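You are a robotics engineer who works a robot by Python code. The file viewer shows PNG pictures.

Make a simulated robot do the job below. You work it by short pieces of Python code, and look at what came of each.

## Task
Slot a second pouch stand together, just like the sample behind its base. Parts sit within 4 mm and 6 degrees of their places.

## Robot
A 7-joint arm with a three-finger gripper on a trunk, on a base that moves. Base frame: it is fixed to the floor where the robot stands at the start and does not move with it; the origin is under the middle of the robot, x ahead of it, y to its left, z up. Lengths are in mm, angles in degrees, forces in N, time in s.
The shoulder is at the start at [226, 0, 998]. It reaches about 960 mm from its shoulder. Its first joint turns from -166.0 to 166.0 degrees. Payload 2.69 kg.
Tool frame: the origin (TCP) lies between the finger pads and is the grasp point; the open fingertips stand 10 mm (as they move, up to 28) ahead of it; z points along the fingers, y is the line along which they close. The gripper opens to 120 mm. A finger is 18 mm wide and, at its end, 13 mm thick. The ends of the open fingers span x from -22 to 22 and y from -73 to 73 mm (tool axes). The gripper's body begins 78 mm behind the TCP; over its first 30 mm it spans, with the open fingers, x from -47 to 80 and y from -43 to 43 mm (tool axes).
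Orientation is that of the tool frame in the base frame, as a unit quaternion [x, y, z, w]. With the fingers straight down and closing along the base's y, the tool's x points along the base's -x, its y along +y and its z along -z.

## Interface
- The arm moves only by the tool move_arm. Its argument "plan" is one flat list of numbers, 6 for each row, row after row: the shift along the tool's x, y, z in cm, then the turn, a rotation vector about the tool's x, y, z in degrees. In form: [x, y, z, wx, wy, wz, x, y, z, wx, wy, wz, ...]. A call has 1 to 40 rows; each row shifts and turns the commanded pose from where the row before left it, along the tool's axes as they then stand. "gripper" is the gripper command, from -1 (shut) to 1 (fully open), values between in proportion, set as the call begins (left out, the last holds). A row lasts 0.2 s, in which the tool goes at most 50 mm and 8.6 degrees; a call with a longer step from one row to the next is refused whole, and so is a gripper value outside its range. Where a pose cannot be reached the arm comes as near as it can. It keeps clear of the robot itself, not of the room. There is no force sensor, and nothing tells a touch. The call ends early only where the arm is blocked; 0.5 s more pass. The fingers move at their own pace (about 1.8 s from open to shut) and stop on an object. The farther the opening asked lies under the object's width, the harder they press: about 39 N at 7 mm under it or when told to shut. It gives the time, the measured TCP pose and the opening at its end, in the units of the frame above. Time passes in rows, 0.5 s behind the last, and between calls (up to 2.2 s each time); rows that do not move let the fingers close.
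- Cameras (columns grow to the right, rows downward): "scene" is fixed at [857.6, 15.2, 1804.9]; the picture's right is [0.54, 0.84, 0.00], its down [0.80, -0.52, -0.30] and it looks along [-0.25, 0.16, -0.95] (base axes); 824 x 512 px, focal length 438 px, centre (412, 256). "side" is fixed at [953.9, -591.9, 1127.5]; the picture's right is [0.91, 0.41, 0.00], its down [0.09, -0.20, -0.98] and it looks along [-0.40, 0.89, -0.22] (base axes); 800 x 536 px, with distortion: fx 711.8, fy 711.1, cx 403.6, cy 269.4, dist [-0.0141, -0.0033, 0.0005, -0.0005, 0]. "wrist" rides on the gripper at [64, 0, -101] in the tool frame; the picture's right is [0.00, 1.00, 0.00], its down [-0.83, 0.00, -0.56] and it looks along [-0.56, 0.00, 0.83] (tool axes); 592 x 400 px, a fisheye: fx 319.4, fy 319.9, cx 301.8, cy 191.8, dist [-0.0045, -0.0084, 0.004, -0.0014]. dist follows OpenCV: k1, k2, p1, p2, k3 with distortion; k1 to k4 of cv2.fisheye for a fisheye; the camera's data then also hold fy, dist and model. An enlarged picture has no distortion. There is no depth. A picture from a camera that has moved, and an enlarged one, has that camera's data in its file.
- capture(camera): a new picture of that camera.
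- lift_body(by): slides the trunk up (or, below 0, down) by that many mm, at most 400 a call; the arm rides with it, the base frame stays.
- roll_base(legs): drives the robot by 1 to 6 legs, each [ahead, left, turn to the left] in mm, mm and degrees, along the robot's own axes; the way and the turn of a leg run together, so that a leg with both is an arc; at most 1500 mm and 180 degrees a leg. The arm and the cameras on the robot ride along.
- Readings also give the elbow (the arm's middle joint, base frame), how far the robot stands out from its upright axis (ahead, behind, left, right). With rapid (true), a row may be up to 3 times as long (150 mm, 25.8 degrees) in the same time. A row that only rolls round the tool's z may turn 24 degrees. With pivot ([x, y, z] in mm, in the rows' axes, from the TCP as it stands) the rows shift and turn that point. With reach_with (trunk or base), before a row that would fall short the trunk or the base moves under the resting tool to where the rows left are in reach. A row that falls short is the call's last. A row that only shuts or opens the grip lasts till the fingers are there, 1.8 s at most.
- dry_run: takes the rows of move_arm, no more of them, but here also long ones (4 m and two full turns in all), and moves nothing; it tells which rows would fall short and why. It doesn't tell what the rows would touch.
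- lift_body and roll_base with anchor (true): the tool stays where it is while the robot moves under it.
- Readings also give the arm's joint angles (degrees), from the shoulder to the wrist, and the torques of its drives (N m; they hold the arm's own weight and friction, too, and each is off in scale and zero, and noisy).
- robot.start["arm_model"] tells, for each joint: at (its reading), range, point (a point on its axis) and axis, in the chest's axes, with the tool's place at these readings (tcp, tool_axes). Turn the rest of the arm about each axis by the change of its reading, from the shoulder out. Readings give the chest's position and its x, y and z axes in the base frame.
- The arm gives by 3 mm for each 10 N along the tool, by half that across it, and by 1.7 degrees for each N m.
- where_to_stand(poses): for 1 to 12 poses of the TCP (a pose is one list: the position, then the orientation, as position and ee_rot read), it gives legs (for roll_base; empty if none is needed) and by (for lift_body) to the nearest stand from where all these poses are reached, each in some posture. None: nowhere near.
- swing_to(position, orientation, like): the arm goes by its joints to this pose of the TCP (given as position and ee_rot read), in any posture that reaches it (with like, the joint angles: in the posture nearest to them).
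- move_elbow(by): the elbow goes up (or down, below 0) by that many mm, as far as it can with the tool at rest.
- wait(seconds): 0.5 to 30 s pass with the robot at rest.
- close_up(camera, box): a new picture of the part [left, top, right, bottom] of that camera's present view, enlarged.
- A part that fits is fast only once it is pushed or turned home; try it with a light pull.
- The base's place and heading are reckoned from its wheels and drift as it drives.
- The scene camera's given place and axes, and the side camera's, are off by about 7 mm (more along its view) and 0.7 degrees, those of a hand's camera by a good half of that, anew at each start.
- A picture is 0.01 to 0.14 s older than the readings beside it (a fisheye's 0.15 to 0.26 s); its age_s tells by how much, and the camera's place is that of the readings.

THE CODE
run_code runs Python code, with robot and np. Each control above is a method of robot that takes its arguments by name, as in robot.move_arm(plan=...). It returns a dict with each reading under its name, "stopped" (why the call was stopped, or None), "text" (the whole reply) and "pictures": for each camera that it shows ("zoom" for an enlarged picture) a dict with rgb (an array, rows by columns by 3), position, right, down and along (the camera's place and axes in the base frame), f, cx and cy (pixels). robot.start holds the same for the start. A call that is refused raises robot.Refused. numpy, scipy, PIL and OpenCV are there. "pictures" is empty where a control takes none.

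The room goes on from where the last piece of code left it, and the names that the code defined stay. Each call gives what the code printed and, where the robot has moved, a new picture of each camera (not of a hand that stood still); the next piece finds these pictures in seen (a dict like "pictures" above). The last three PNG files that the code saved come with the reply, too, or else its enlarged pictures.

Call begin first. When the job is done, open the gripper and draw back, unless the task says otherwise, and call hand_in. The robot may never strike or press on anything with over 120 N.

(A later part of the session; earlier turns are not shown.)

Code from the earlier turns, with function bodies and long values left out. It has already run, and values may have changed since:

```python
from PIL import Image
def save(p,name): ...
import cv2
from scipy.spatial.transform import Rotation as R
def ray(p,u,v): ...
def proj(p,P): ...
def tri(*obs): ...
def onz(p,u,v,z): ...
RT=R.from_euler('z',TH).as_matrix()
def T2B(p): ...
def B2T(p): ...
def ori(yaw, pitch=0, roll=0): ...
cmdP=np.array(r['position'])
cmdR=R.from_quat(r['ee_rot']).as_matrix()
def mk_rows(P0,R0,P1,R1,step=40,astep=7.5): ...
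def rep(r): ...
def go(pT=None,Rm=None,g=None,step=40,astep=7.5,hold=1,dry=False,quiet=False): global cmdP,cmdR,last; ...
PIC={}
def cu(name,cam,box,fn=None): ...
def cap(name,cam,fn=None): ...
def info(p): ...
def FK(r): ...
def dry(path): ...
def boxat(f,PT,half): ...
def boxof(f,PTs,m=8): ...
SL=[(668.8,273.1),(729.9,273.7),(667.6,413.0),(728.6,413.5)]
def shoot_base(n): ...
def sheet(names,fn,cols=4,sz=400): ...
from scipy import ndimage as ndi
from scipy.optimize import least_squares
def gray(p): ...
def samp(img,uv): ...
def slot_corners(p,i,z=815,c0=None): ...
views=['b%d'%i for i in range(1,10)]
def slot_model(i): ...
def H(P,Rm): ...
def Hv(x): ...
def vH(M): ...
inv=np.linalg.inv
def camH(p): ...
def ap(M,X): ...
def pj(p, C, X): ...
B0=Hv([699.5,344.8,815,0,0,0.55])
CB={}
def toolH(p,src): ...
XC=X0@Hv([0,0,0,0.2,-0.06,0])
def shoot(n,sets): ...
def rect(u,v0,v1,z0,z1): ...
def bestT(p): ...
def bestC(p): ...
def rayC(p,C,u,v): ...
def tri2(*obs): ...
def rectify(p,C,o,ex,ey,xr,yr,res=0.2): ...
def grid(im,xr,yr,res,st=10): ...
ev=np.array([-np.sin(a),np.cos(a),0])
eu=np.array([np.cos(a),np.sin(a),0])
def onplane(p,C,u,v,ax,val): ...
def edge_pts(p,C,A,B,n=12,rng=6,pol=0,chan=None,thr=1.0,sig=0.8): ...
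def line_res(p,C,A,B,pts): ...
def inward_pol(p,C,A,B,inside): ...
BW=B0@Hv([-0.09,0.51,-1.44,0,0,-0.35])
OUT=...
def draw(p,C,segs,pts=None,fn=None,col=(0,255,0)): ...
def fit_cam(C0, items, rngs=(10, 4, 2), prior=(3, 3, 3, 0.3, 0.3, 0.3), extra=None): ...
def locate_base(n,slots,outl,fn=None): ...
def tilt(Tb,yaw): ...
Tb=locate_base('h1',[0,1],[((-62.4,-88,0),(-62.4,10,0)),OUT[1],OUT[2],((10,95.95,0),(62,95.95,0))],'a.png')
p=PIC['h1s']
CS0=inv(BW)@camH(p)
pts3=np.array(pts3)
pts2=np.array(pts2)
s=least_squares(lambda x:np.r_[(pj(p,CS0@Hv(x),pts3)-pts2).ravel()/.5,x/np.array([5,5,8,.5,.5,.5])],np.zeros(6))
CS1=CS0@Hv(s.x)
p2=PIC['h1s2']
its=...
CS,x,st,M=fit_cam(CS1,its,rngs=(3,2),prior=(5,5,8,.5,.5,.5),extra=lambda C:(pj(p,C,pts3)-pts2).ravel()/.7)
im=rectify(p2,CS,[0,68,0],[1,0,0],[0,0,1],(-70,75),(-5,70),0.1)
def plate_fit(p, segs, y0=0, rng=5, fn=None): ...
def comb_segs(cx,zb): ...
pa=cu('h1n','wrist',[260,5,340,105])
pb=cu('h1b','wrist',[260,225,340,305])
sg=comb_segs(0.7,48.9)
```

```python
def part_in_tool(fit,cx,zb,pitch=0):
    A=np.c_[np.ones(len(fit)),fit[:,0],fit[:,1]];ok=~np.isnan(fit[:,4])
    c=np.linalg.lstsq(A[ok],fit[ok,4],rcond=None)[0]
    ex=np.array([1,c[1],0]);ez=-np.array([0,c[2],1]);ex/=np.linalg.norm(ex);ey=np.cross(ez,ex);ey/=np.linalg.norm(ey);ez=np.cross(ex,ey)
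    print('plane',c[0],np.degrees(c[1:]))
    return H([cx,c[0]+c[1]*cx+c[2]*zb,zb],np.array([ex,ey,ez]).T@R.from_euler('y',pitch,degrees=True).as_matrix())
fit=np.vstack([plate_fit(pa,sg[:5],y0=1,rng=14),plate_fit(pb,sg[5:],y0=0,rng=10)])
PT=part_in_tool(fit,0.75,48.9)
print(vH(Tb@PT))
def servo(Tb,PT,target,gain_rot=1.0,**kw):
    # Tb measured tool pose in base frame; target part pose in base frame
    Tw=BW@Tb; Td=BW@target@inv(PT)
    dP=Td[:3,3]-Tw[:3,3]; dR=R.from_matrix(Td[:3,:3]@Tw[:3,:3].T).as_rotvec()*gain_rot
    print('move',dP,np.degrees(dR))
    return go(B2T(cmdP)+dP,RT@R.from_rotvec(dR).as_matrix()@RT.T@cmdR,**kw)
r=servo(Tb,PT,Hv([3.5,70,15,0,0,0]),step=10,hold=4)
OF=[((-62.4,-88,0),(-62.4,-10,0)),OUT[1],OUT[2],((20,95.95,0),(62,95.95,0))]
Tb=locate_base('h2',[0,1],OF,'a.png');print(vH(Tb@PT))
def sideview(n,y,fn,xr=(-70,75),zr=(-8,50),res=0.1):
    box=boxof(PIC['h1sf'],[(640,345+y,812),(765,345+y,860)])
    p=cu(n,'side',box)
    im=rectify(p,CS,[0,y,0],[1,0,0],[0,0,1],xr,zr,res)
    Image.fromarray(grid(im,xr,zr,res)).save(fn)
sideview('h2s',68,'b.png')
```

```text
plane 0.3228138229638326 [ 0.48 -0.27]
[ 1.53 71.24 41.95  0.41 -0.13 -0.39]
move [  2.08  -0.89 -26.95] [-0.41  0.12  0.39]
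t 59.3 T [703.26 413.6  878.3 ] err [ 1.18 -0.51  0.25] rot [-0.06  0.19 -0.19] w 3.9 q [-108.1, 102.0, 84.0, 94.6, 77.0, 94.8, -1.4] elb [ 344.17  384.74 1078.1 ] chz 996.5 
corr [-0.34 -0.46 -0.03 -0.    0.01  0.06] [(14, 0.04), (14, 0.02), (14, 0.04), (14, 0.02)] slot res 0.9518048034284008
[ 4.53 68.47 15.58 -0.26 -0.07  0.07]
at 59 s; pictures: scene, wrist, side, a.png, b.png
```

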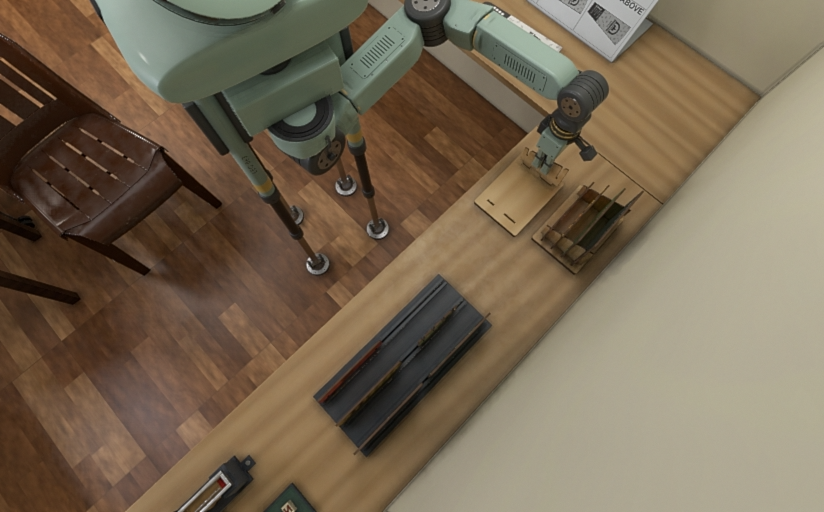

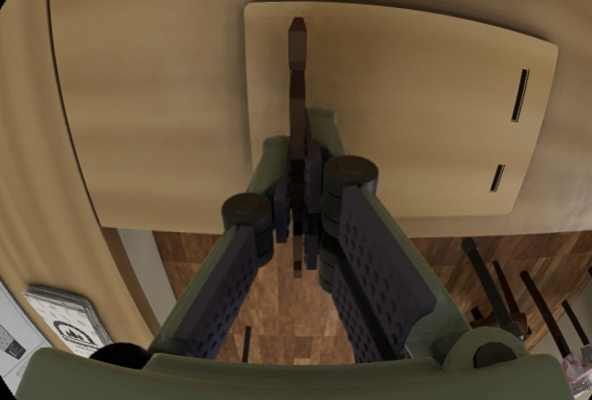

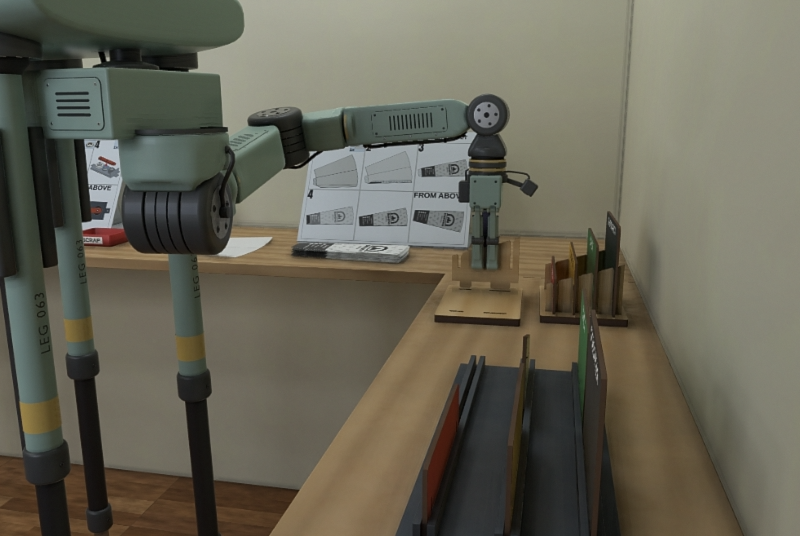

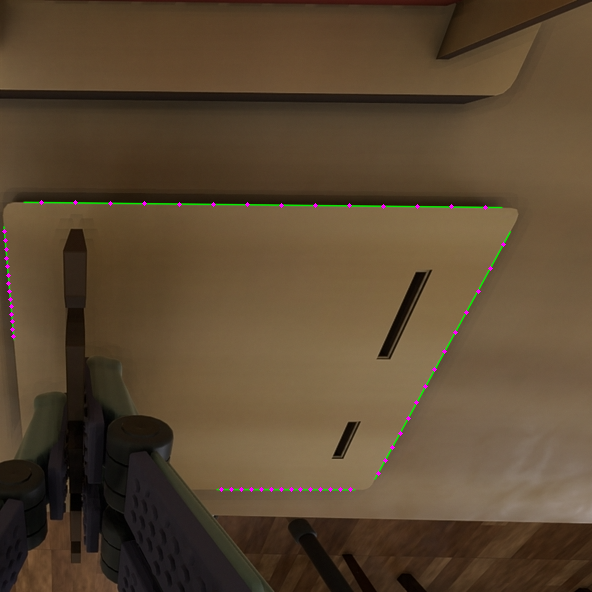

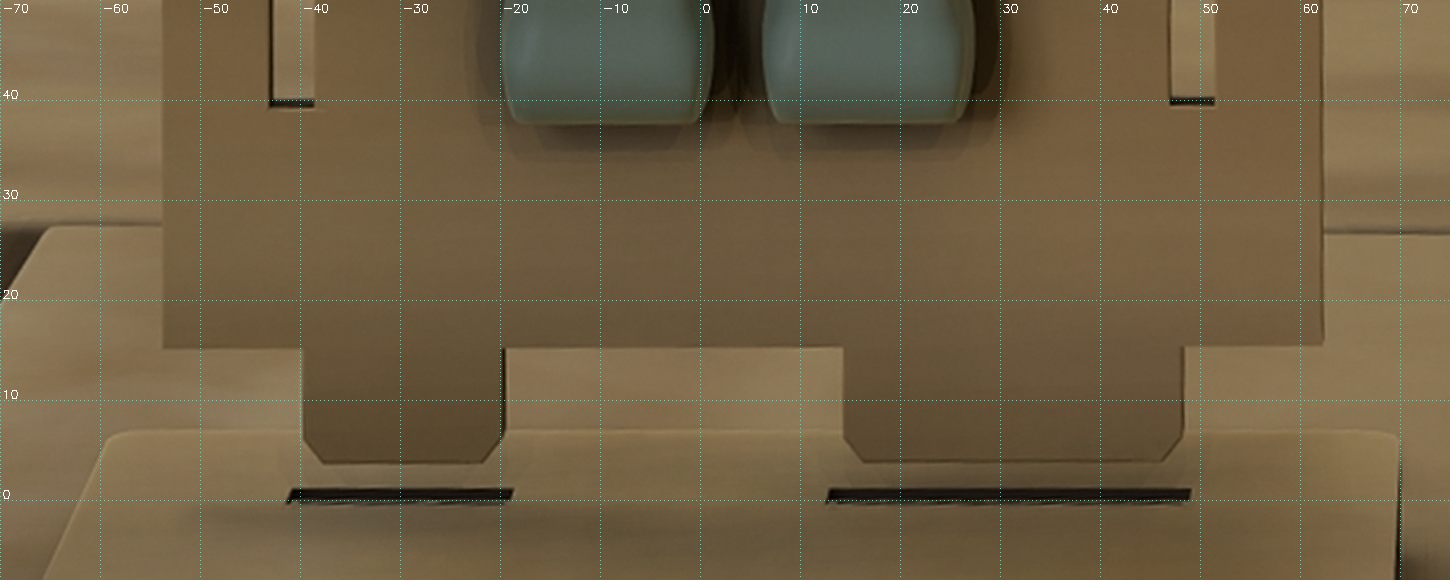

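```python
PT[0,3]-=0.15
r=servo(Tb,PT,Hv([3.5,70,13.5,0,0,0]),gain_rot=0.5,step=10,hold=4)
Tb=locate_base('h3',[0,1],OF);print(vH(Tb@PT))
sideview('h3s',68,'b.png')
```

```text
move [-0.82  1.3  -2.08] [ 0.13  0.04 -0.03]
t 60.4 T [701.03 416.37 876.3 ] err [-0.23  0.96  0.33] rot [ 0.19 -0.08 -0.22] w 3.9 q [-108.0, 102.0, 84.4, 94.6, 77.4, 94.8, -1.3] elb [ 344.17  384.74 1078.1 ] chz 996.5 
corr [-0.82 -0.92 -0.24 -0.04  0.08  0.03] [(14, 0.05), (14, 0.03), (14, 0.02), (14, 0.02)] slot res 0.9504991217909141
[ 3.38 70.82 13.29  0.06  0.31  0.09]
at 60 s; pictures: scene, wrist, side, b.png
```

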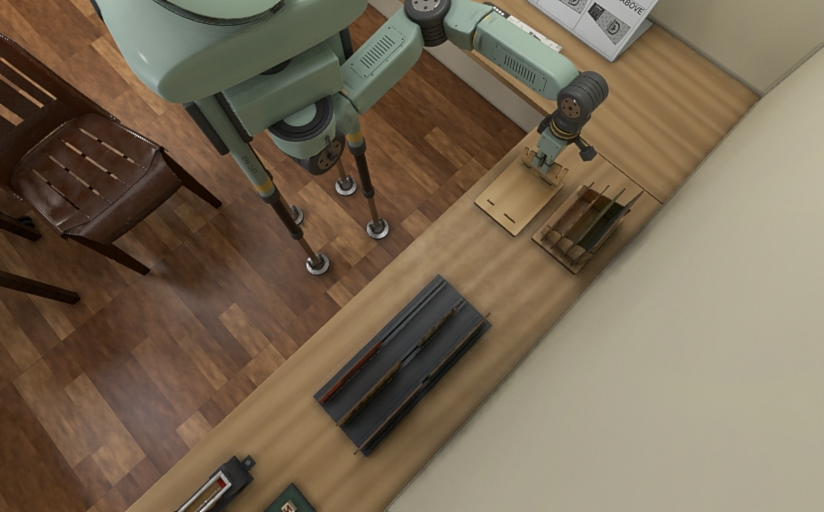

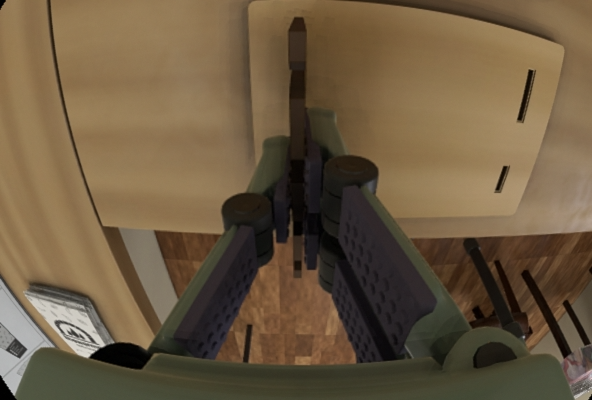

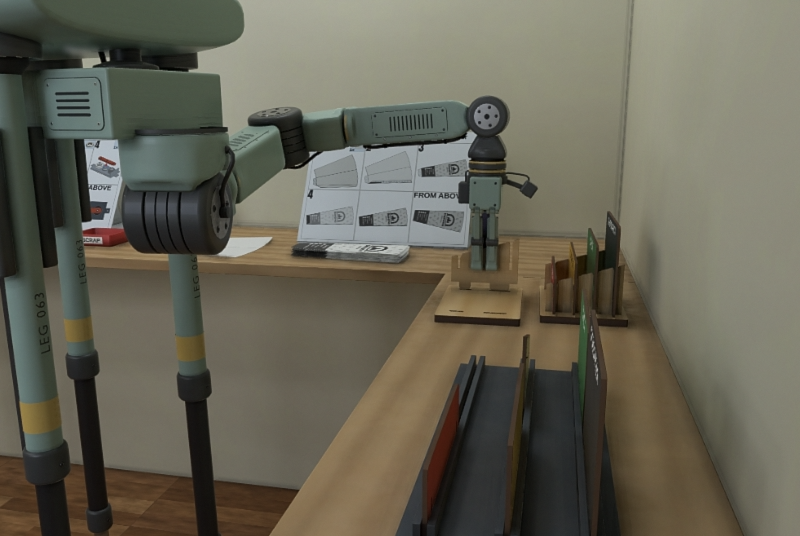

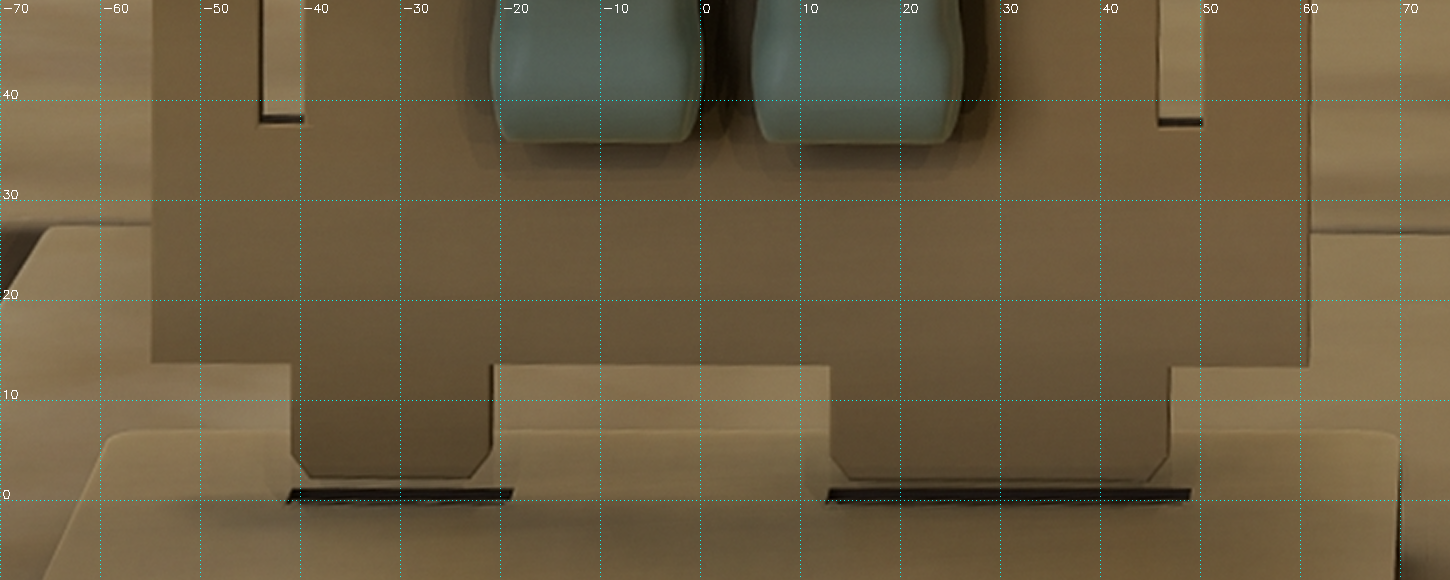

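```python
r=servo(Tb,PT,Hv([3.65,70.3,7.5,0,0,0]),gain_rot=0.3,step=2,hold=3)
print(r['joint torques'])
Tb=locate_base('h4',[0,1],OF);print(vH(Tb@PT))
sideview('h4s',68,'b.png')
```

```text
move [ 0.   -0.47 -5.79] [-0.02 -0.09 -0.03]
t 61.7 T [700.69 414.91 873.6 ] err [-0.57 -0.03  3.42] rot [ 0.18  0.06 -0.25] w 3.9 q [-108.2, 101.7, 84.5, 95.0, 77.7, 94.4, -1.5] elb [ 342.65  387.04 1071.4 ] chz 996.5 
[-0.34, 12.38, -10.96, -1.73, -0.07, 0.0, 0.02]
corr [-0.62  0.31 -0.68 -0.08  0.01 -0.02] [(14, 0.03), (14, 0.03), (14, 0.05), (14, 0.02)] slot res 0.7731968457716217
[ 2.6  70.18 10.36  0.15  0.11  0.12]
at 62 s; pictures: scene, wrist, side, b.png
```

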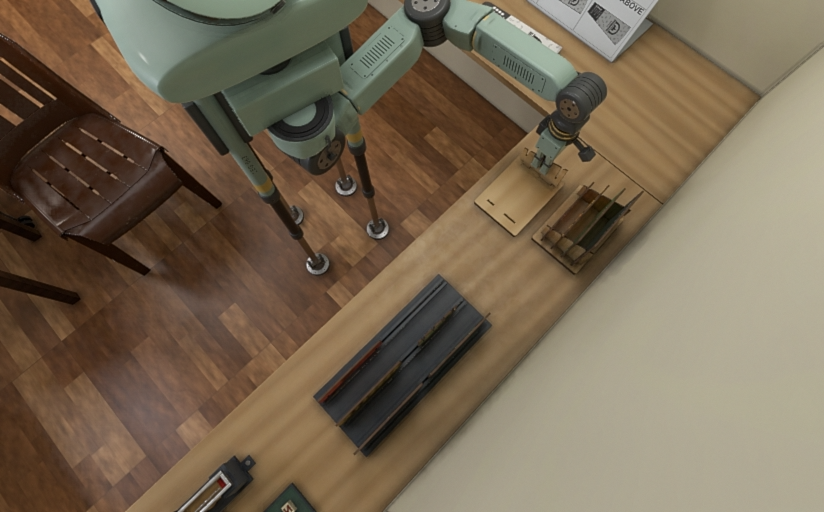

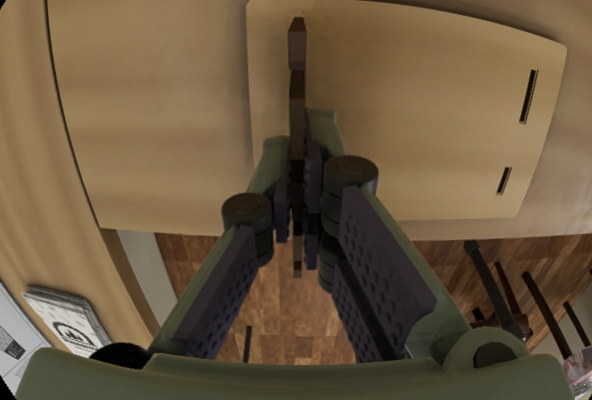

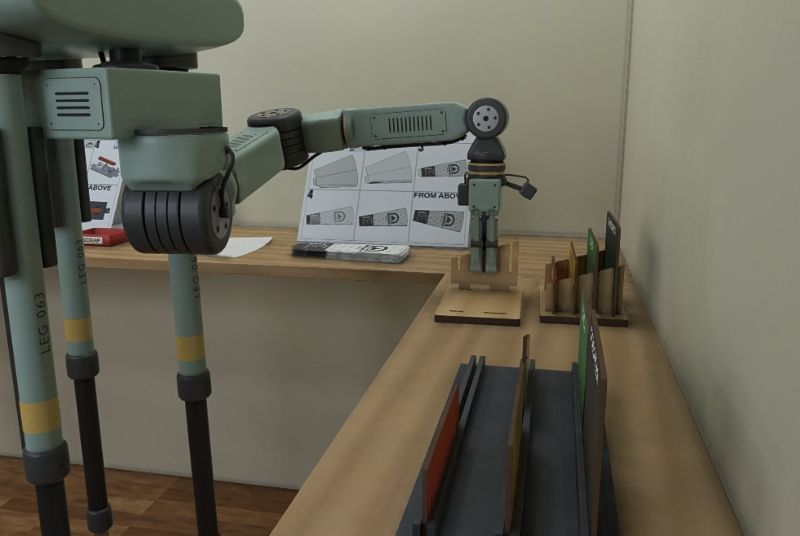

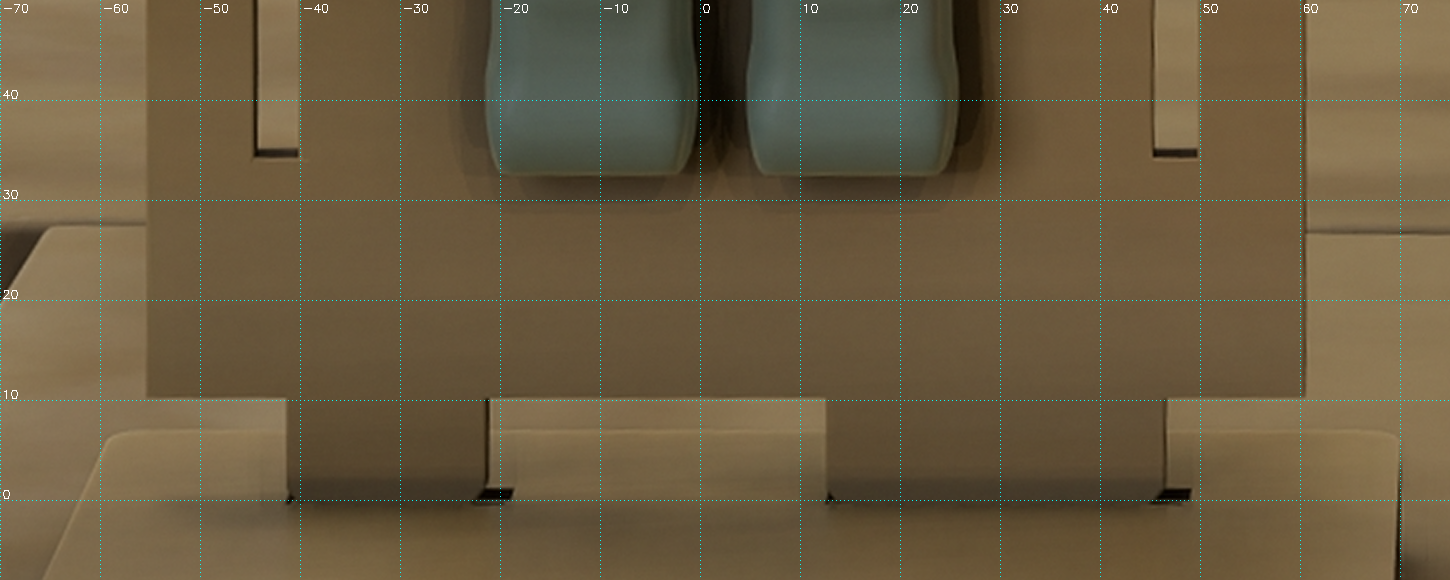

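```python
def nudge(du=0,dv=0,dz=0,**kw):
    return go(B2T(cmdP)+[du,dv,dz],**kw)
r=nudge(1.0,-0.7,1.2,step=0.5,hold=3)
print(r['joint torques'])
Tb=locate_base('h5',[0,1],OF);print(vH(Tb@PT))
sideview('h5s',68,'b.png')
```

```text
t 63.2 T [701.37 413.83 871.6 ] err [-0.9  -0.41  0.22] rot [ 0.33 -0.27 -0.25] w 3.9 q [-108.1, 101.7, 84.7, 95.0, 77.7, 94.4, -1.6] elb [ 343.96  384.28 1074.3 ] chz 996.5 
[-0.32, 13.01, -14.01, -1.63, -0.23, -0.03, 0.02]
corr [-0.65 -0.32 -0.28 -0.04 -0.02  0.11] [(14, 0.04), (14, 0.02), (14, 0.03), (12, 0.03)] slot res 0.7245779463000034
[ 3.17 69.61  9.1   0.16  0.33  0.02]
at 63 s; pictures: scene, wrist, side, b.png
```

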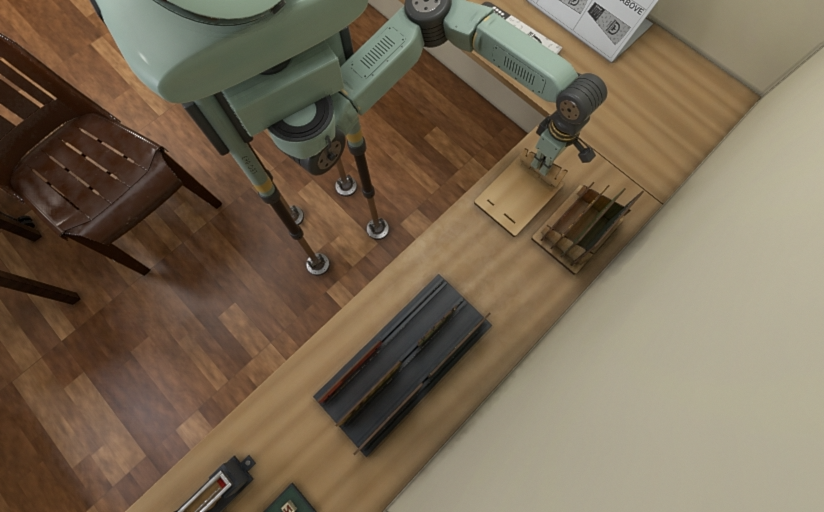

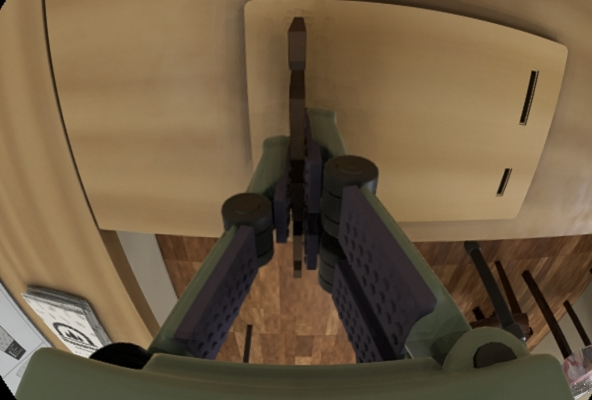

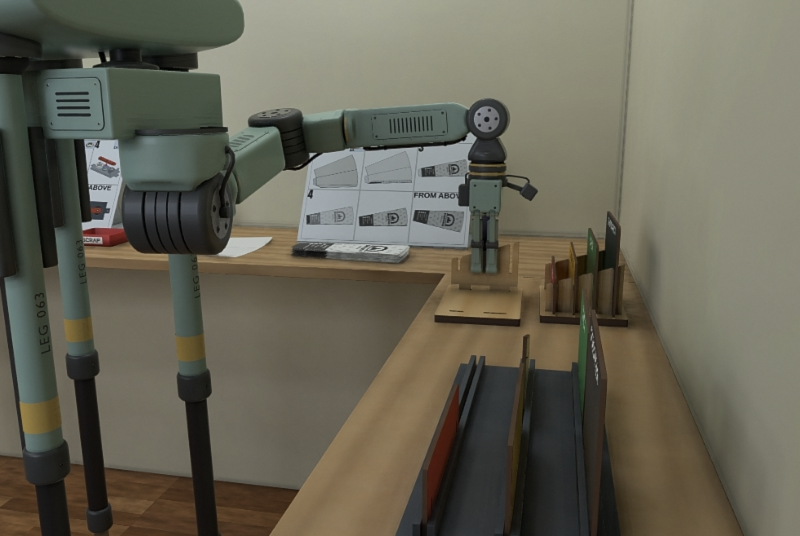

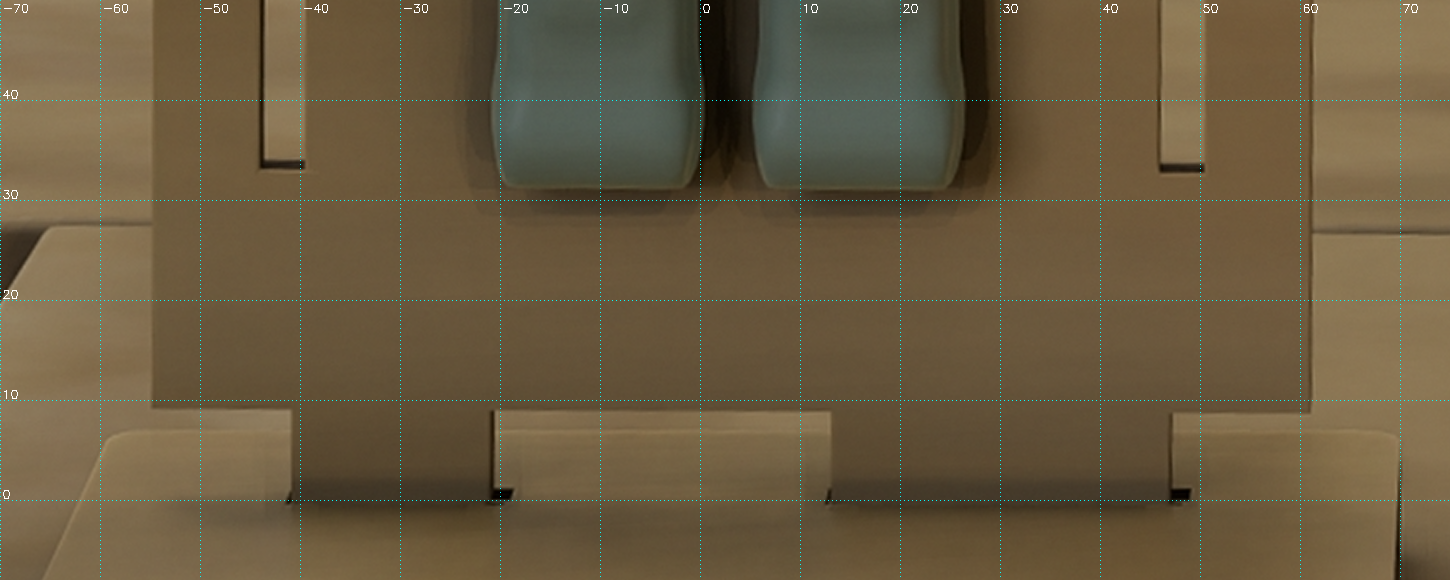

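```python
r=nudge(0.4,0.2,-5,step=1.5,hold=2)
print(r['joint torques'])
Tb=locate_base('h6',[0,1],OF);print(vH(Tb@PT))
r=nudge(0,0,-5.5,step=1.5,hold=2)
print(r['joint torques'])
Tb=locate_base('h7',[0,1],OF);print(vH(Tb@PT))
sideview('h7s',68,'b.png')
```

```text
t 64.5 T [700.7 414.5 867.1] err [-1.96  0.06  0.72] rot [ 0.32 -0.16 -0.25] w 3.9 q [-108.1, 101.4, 85.0, 95.1, 78.0, 94.1, -1.7] elb [ 342.48  386.77 1069.4 ] chz 996.5 
[-0.66, 12.86, -13.81, -2.09, -0.12, -0.13, 0.03]
corr [-0.45 -0.47 -0.84 -0.09  0.    0.17] [(14, 0.05), (14, 0.03), (14, 0.01), (13, 0.02)] slot res 0.7493034121511993
[ 3.59 69.68  5.    0.1   0.32  0.03]
t 65.8 T [702.36 415.45 861.8 ] err [-0.31  1.01  0.92] rot [ 0.18  0.06 -0.25] w 3.9 q [-108.1, 101.0, 85.3, 95.4, 78.4, 93.6, -1.7] elb [ 344.09  387.94 1068.8 ] chz 996.6 
[0.09, 12.35, -11.76, -1.58, -0.01, -0.07, 0.11]
corr [-0.58  0.18 -0.75 -0.08 -0.03  0.03] [(14, 0.07), (14, 0.03), (14, 0.04), (14, 0.02)] slot res 0.846469350405449
[ 4.13 69.76  0.06  0.13  0.1   0.01]
at 66 s; pictures: scene, wrist, side, b.png
```

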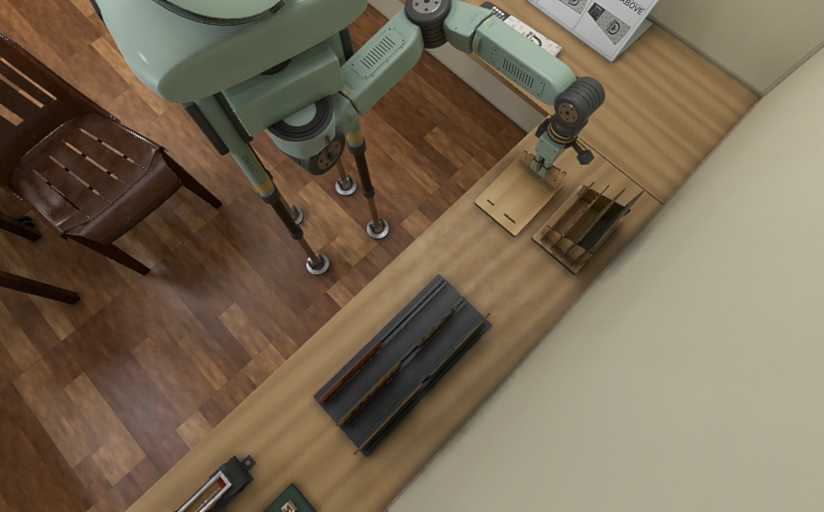

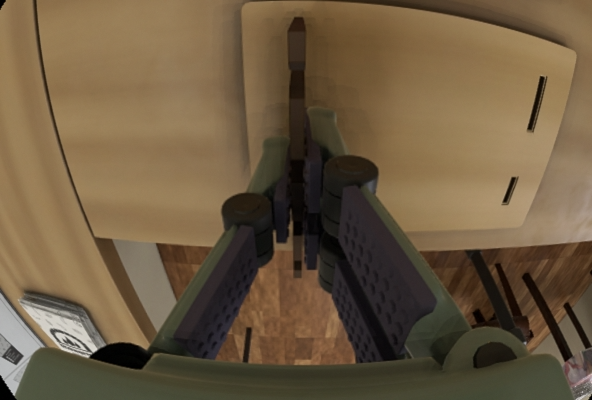

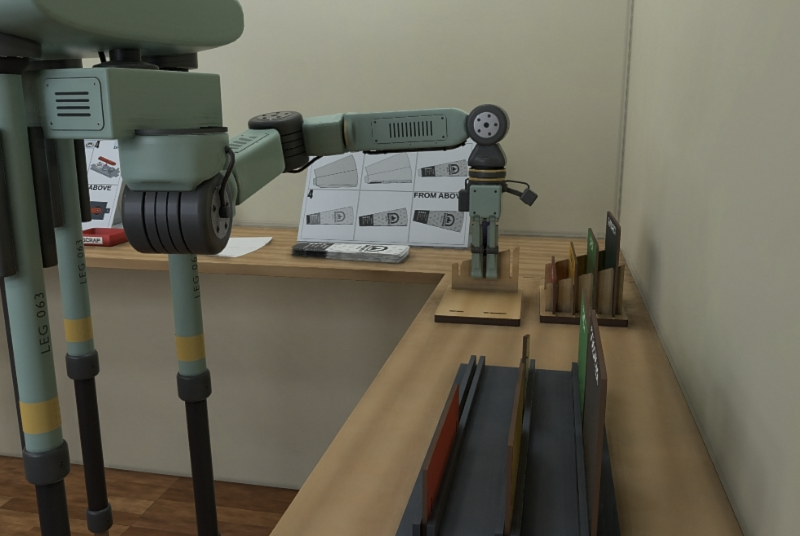

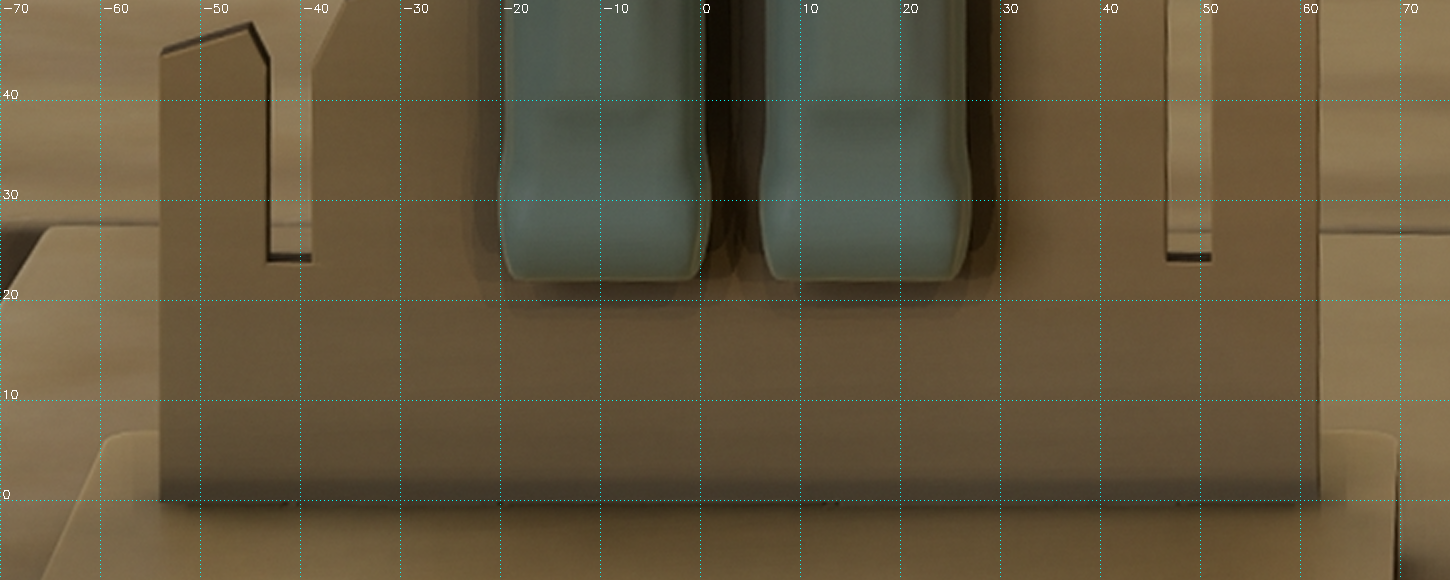

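```python
r=nudge(-0.3,0,-4,step=1.5,hold=3)
print(r['joint torques'])
Tb=locate_base('h8',[0,1],OF);print(vH(Tb@PT))
r=nudge(0,0,7.5,step=1.5,hold=3)
print(r['joint torques'])
Tb=locate_base('h9',[0,1],OF);print(vH(Tb@PT))
sideview('h9s',68,'b.png')
cu('h9s2','side',boxof(PIC['h1sf'],[(630,415,800),(770,415,900),(630,250,800),(770,250,800)]),'c.png')
```

```text
t 67.1 T [702.41 415.23 861.8 ] err [0.05 0.79 4.92] rot [ 0.41  0.08 -0.25] w 3.9 q [-108.1, 101.1, 85.4, 95.5, 78.6, 93.5, -1.9] elb [ 344.09  387.94 1068.8 ] chz 996.6 
[-0.23, 10.06, -7.64, -1.0, -0.41, 0.17, -0.02]
corr [-0.2   1.06 -2.07 -0.06 -0.02  0.12] [(14, 0.07), (14, 0.03), (14, 0.02), (14, 0.02)] slot res 0.8292678538653734
[ 4.12 69.73 -0.02  0.33  0.09  0.02]
t 68.8 T [700.86 413.85 864.8 ] err [-1.51 -0.59  0.42] rot [ 0.2  -0.17 -0.25] w 3.9 q [-108.0, 101.3, 85.2, 95.4, 78.2, 93.9, -1.9] elb [ 342.94  386.97 1070.5 ] chz 996.5 
[-0.22, 12.85, -14.17, -2.02, -0.23, -0.16, 0.07]
corr [-1.08 -0.88 -0.41 -0.06 -0.09  0.1 ] [(14, 0.05), (14, 0.03), (14, 0.03), (11, 0.02)] slot res 0.8229891960253187
[ 4.07 69.62  2.18  0.2   0.31 -0.04]
at 69 s; pictures: scene, wrist, side, b.png, c.png
```

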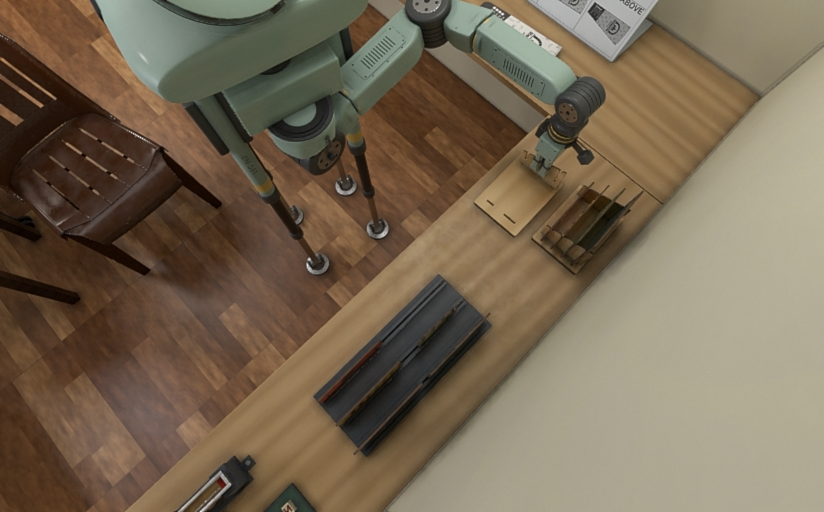

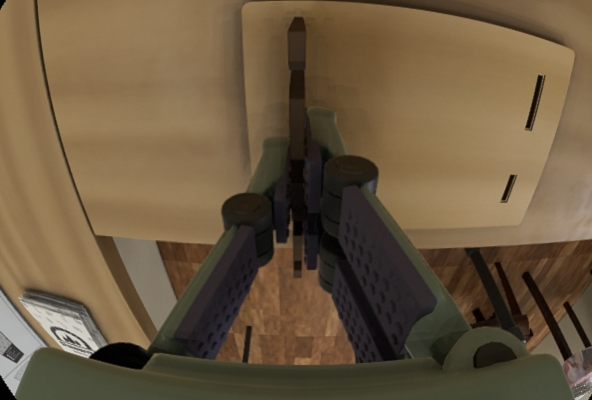

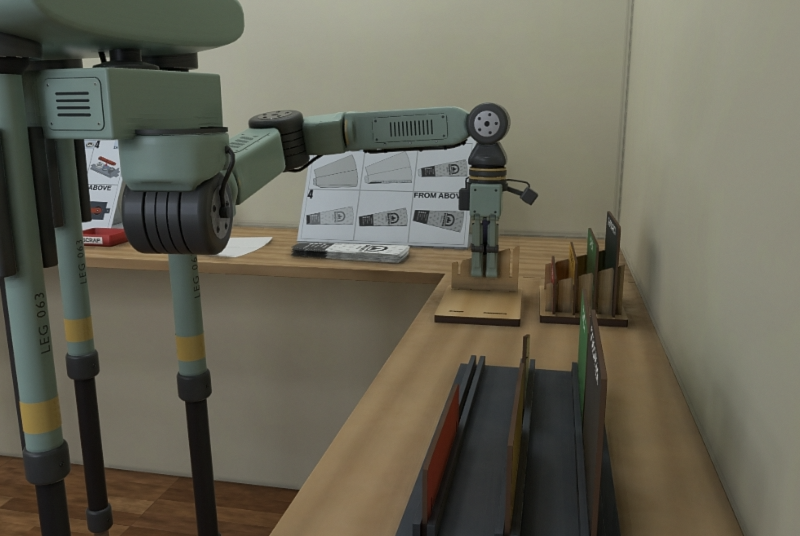

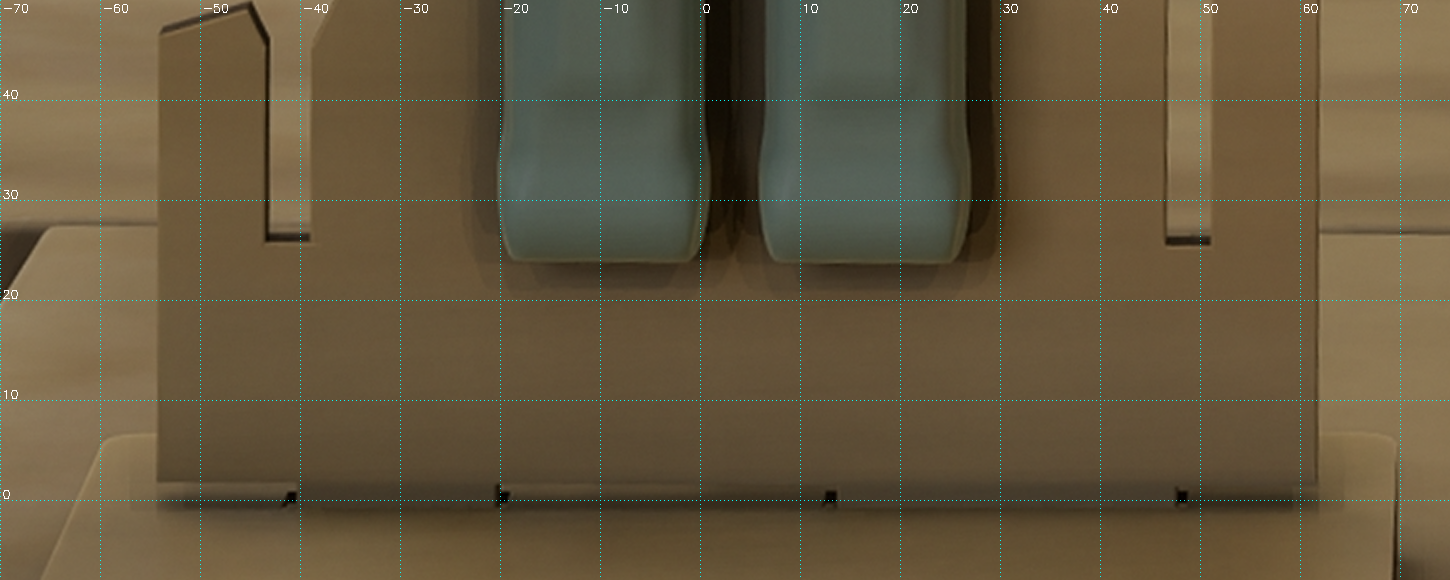

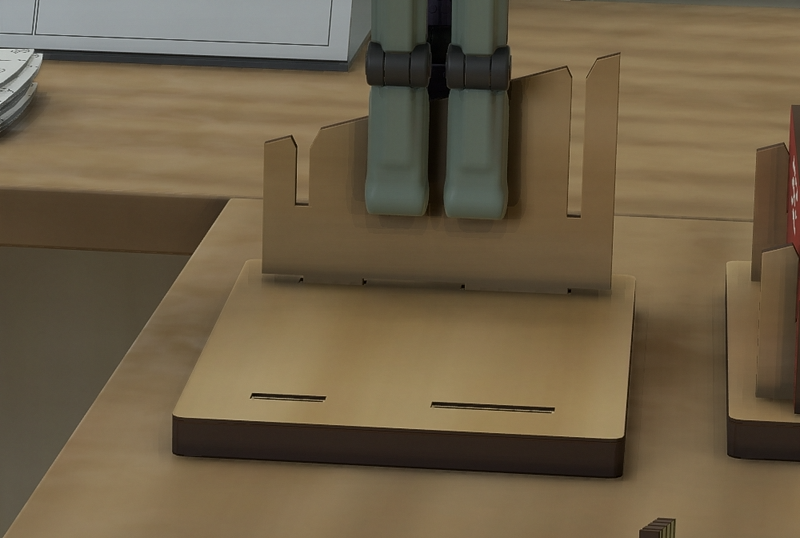

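```python
r=nudge(0,0,-4.5,step=1.5,hold=3)
Tb=locate_base('h10',[0,1],OF);print(vH(Tb@PT))
r=nudge(0,0,1.2,step=1.5,hold=1)
r=go(g=-0.5,hold=5)
r=nudge(0,0,80,step=20,hold=3)
sideview('h11s',68,'b.png')
cu('h11s2','side',boxof(PIC['h1sf'],[(630,415,800),(770,415,900),(630,250,800),(770,250,800)]),'c.png')
```

```text
t 70.1 T [701.49 415.24 862.4 ] err [-0.88  0.8   2.52] rot [ 0.18  0.06 -0.36] w 3.9 q [-108.2, 101.1, 85.3, 95.5, 78.4, 93.5, -1.8] elb [ 342.12  385.21 1069.6 ] chz 996.5 
corr [-0.93 -0.06 -0.77 -0.11 -0.01  0.26] [(14, 0.07), (14, 0.02), (14, 0.04), (14, 0.03)] slot res 0.8595939092865927
[ 3.84 70.04 -0.13  0.03  0.1  -0.05]
t 70.6 T [701.49 415.24 862.4 ] err [-0.88  0.8   1.32] rot [ 0.06  0.04 -0.36] w 3.9 q [-108.2, 101.1, 85.3, 95.5, 78.3, 93.5, -1.8] elb [ 341.2   386.55 1068.4 ] chz 996.5 
t 72.4 T [701.41 415.77 861.8 ] err [-0.96  1.33  0.72] rot [ 0.18  0.06 -0.36] w 30.3 q [-108.1, 101.0, 85.4, 95.4, 78.5, 93.5, -1.7] elb [ 343.62  386.82 1066.4 ] chz 996.5 
t 73.9 T [700.5  416.29 942.6 ] err [-1.87  1.85  1.52] rot [ 0.06  0.04 -0.36] w 30.3 q [-107.3, 106.9, 79.8, 90.4, 72.7, 99.7, 0.1] elb [ 345.83  377.27 1106.9 ] chz 996.5
at 74 s; pictures: scene, wrist, side, b.png, c.png
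```

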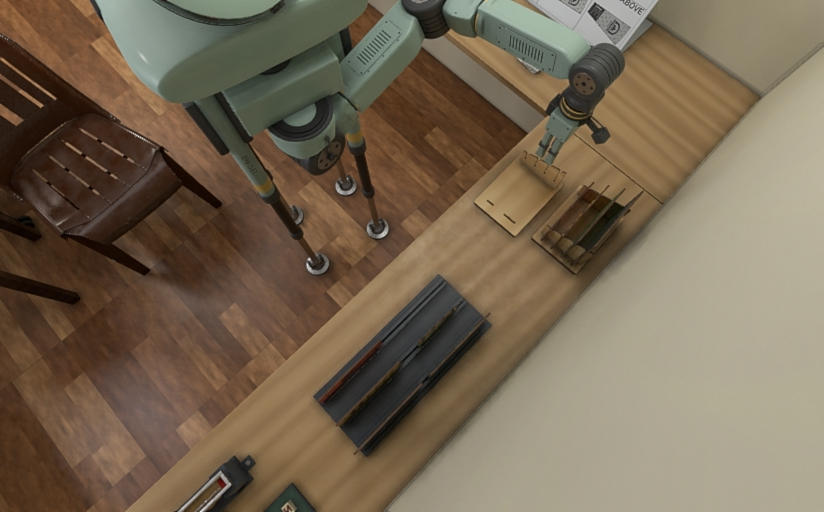

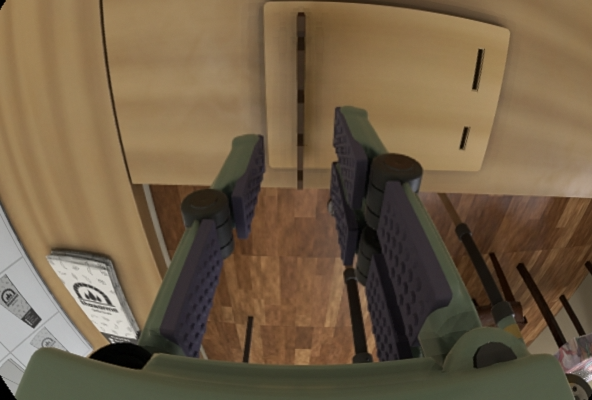

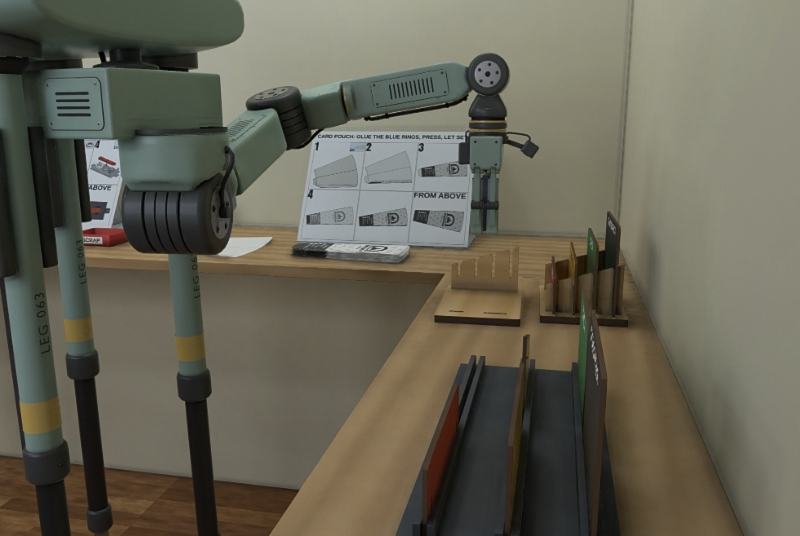

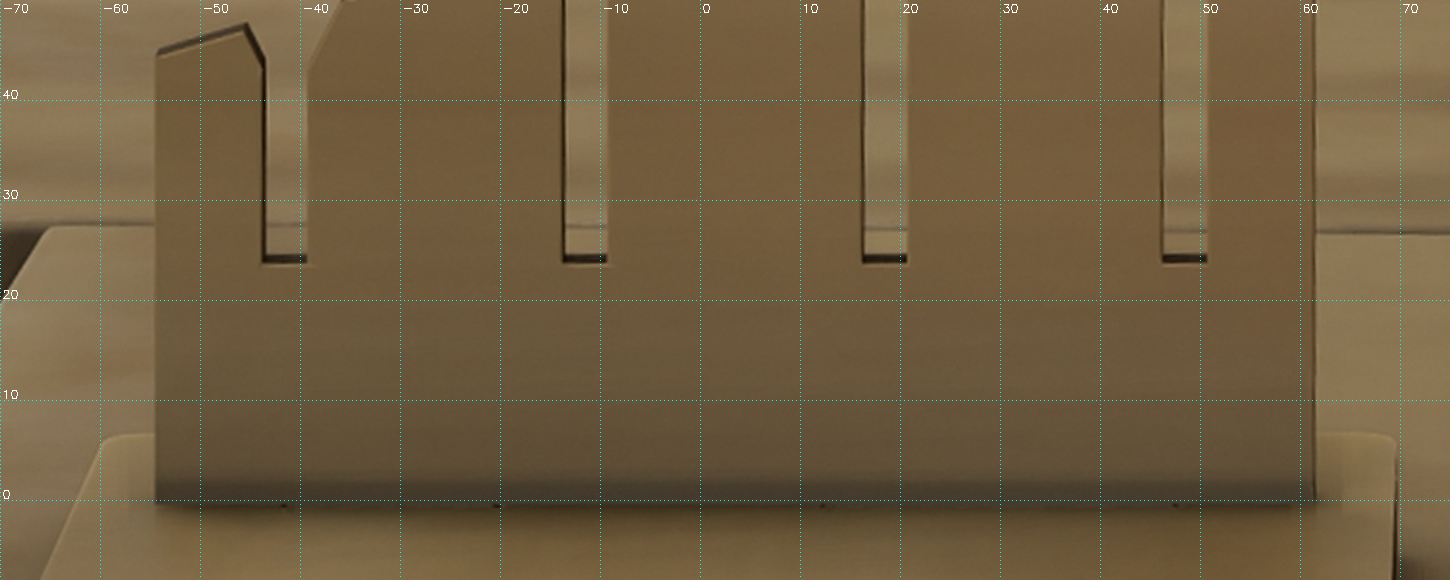

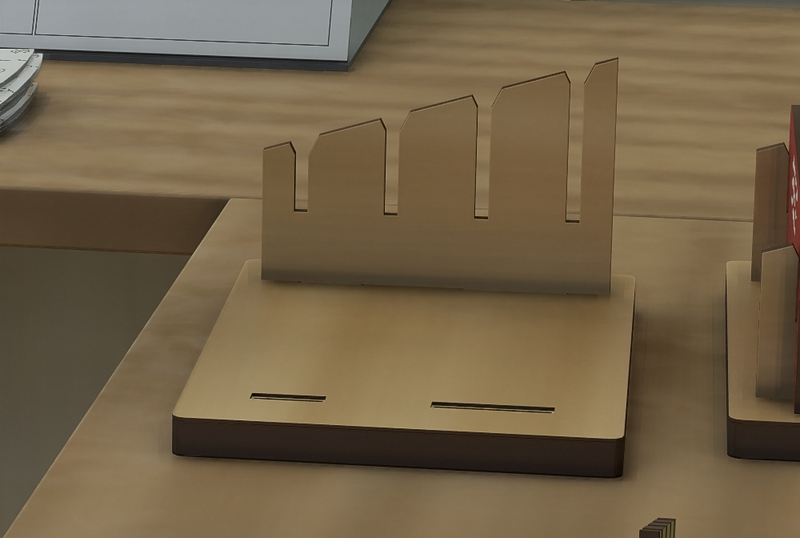

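```python
r=go([700,300,985],ori(330))
r=go([784.6,-41.2,985],ori(268.9))
r=go([784.6,-41.2,930],hold=4,step=25)
def comb_in_rack(n,fn=None):
    p=cu(n,'wrist',[200,0,400,300],fn);return p
p=comb_in_rack('g5','a.png');C=bestC(p);T=bestT(p);print(vH(T)[:3])
def pred(p,pts):
    return pj(p,bestC(p),np.array(pts,float))
c2=np.array([784.6,-41.2,0])
segs=[]
for sg_ in(-2,2):
    segs+=[(c2+sg_*eu-58*ev+[0,0,901.5],c2+sg_*eu-51*ev+[0,0,899.4]),(c2+sg_*eu+58*ev+[0,0,867],c2+sg_*eu+49*ev+[0,0,869.6]),(c2+sg_*eu-58*ev+[0,0,901.5],c2+sg_*eu-58*ev+[0,0,824])]
draw(p,C,segs,fn='a.png');
```

```text
t 75.5 T [699.24 300.61 986.6 ] err [-0.76  0.61  1.6 ] rot [ 0.11 -0.02  0.14] w 30.3 q [-105.6, 108.8, 70.5, 103.6, 66.6, 103.4, 13.2] elb [ 356.29  371.88 1125.6 ] chz 996.5 
t 77.9 T [783.98 -41.83 987.8 ] err [-0.62 -0.63  2.8 ] rot [-0.23 -0.11 -0.03] w 30.3 q [-60.1, 111.9, 72.8, 102.8, 64.2, 100.9, 29.7] elb [ 587.04  248.92 1139.8 ] chz 996.5 
t 79.3 T [784.79 -39.24 932.3 ] err [0.19 1.96 2.3 ] rot [-0.16 -0.02 -0.12] w 30.3 q [-61.1, 108.0, 77.2, 107.7, 68.7, 96.3, 28.3] elb [ 591.68  260.58 1116.9 ] chz 996.5 
[784.31 -39.52 931.15]
at 79 s; pictures: scene, wrist, side, a.png
```

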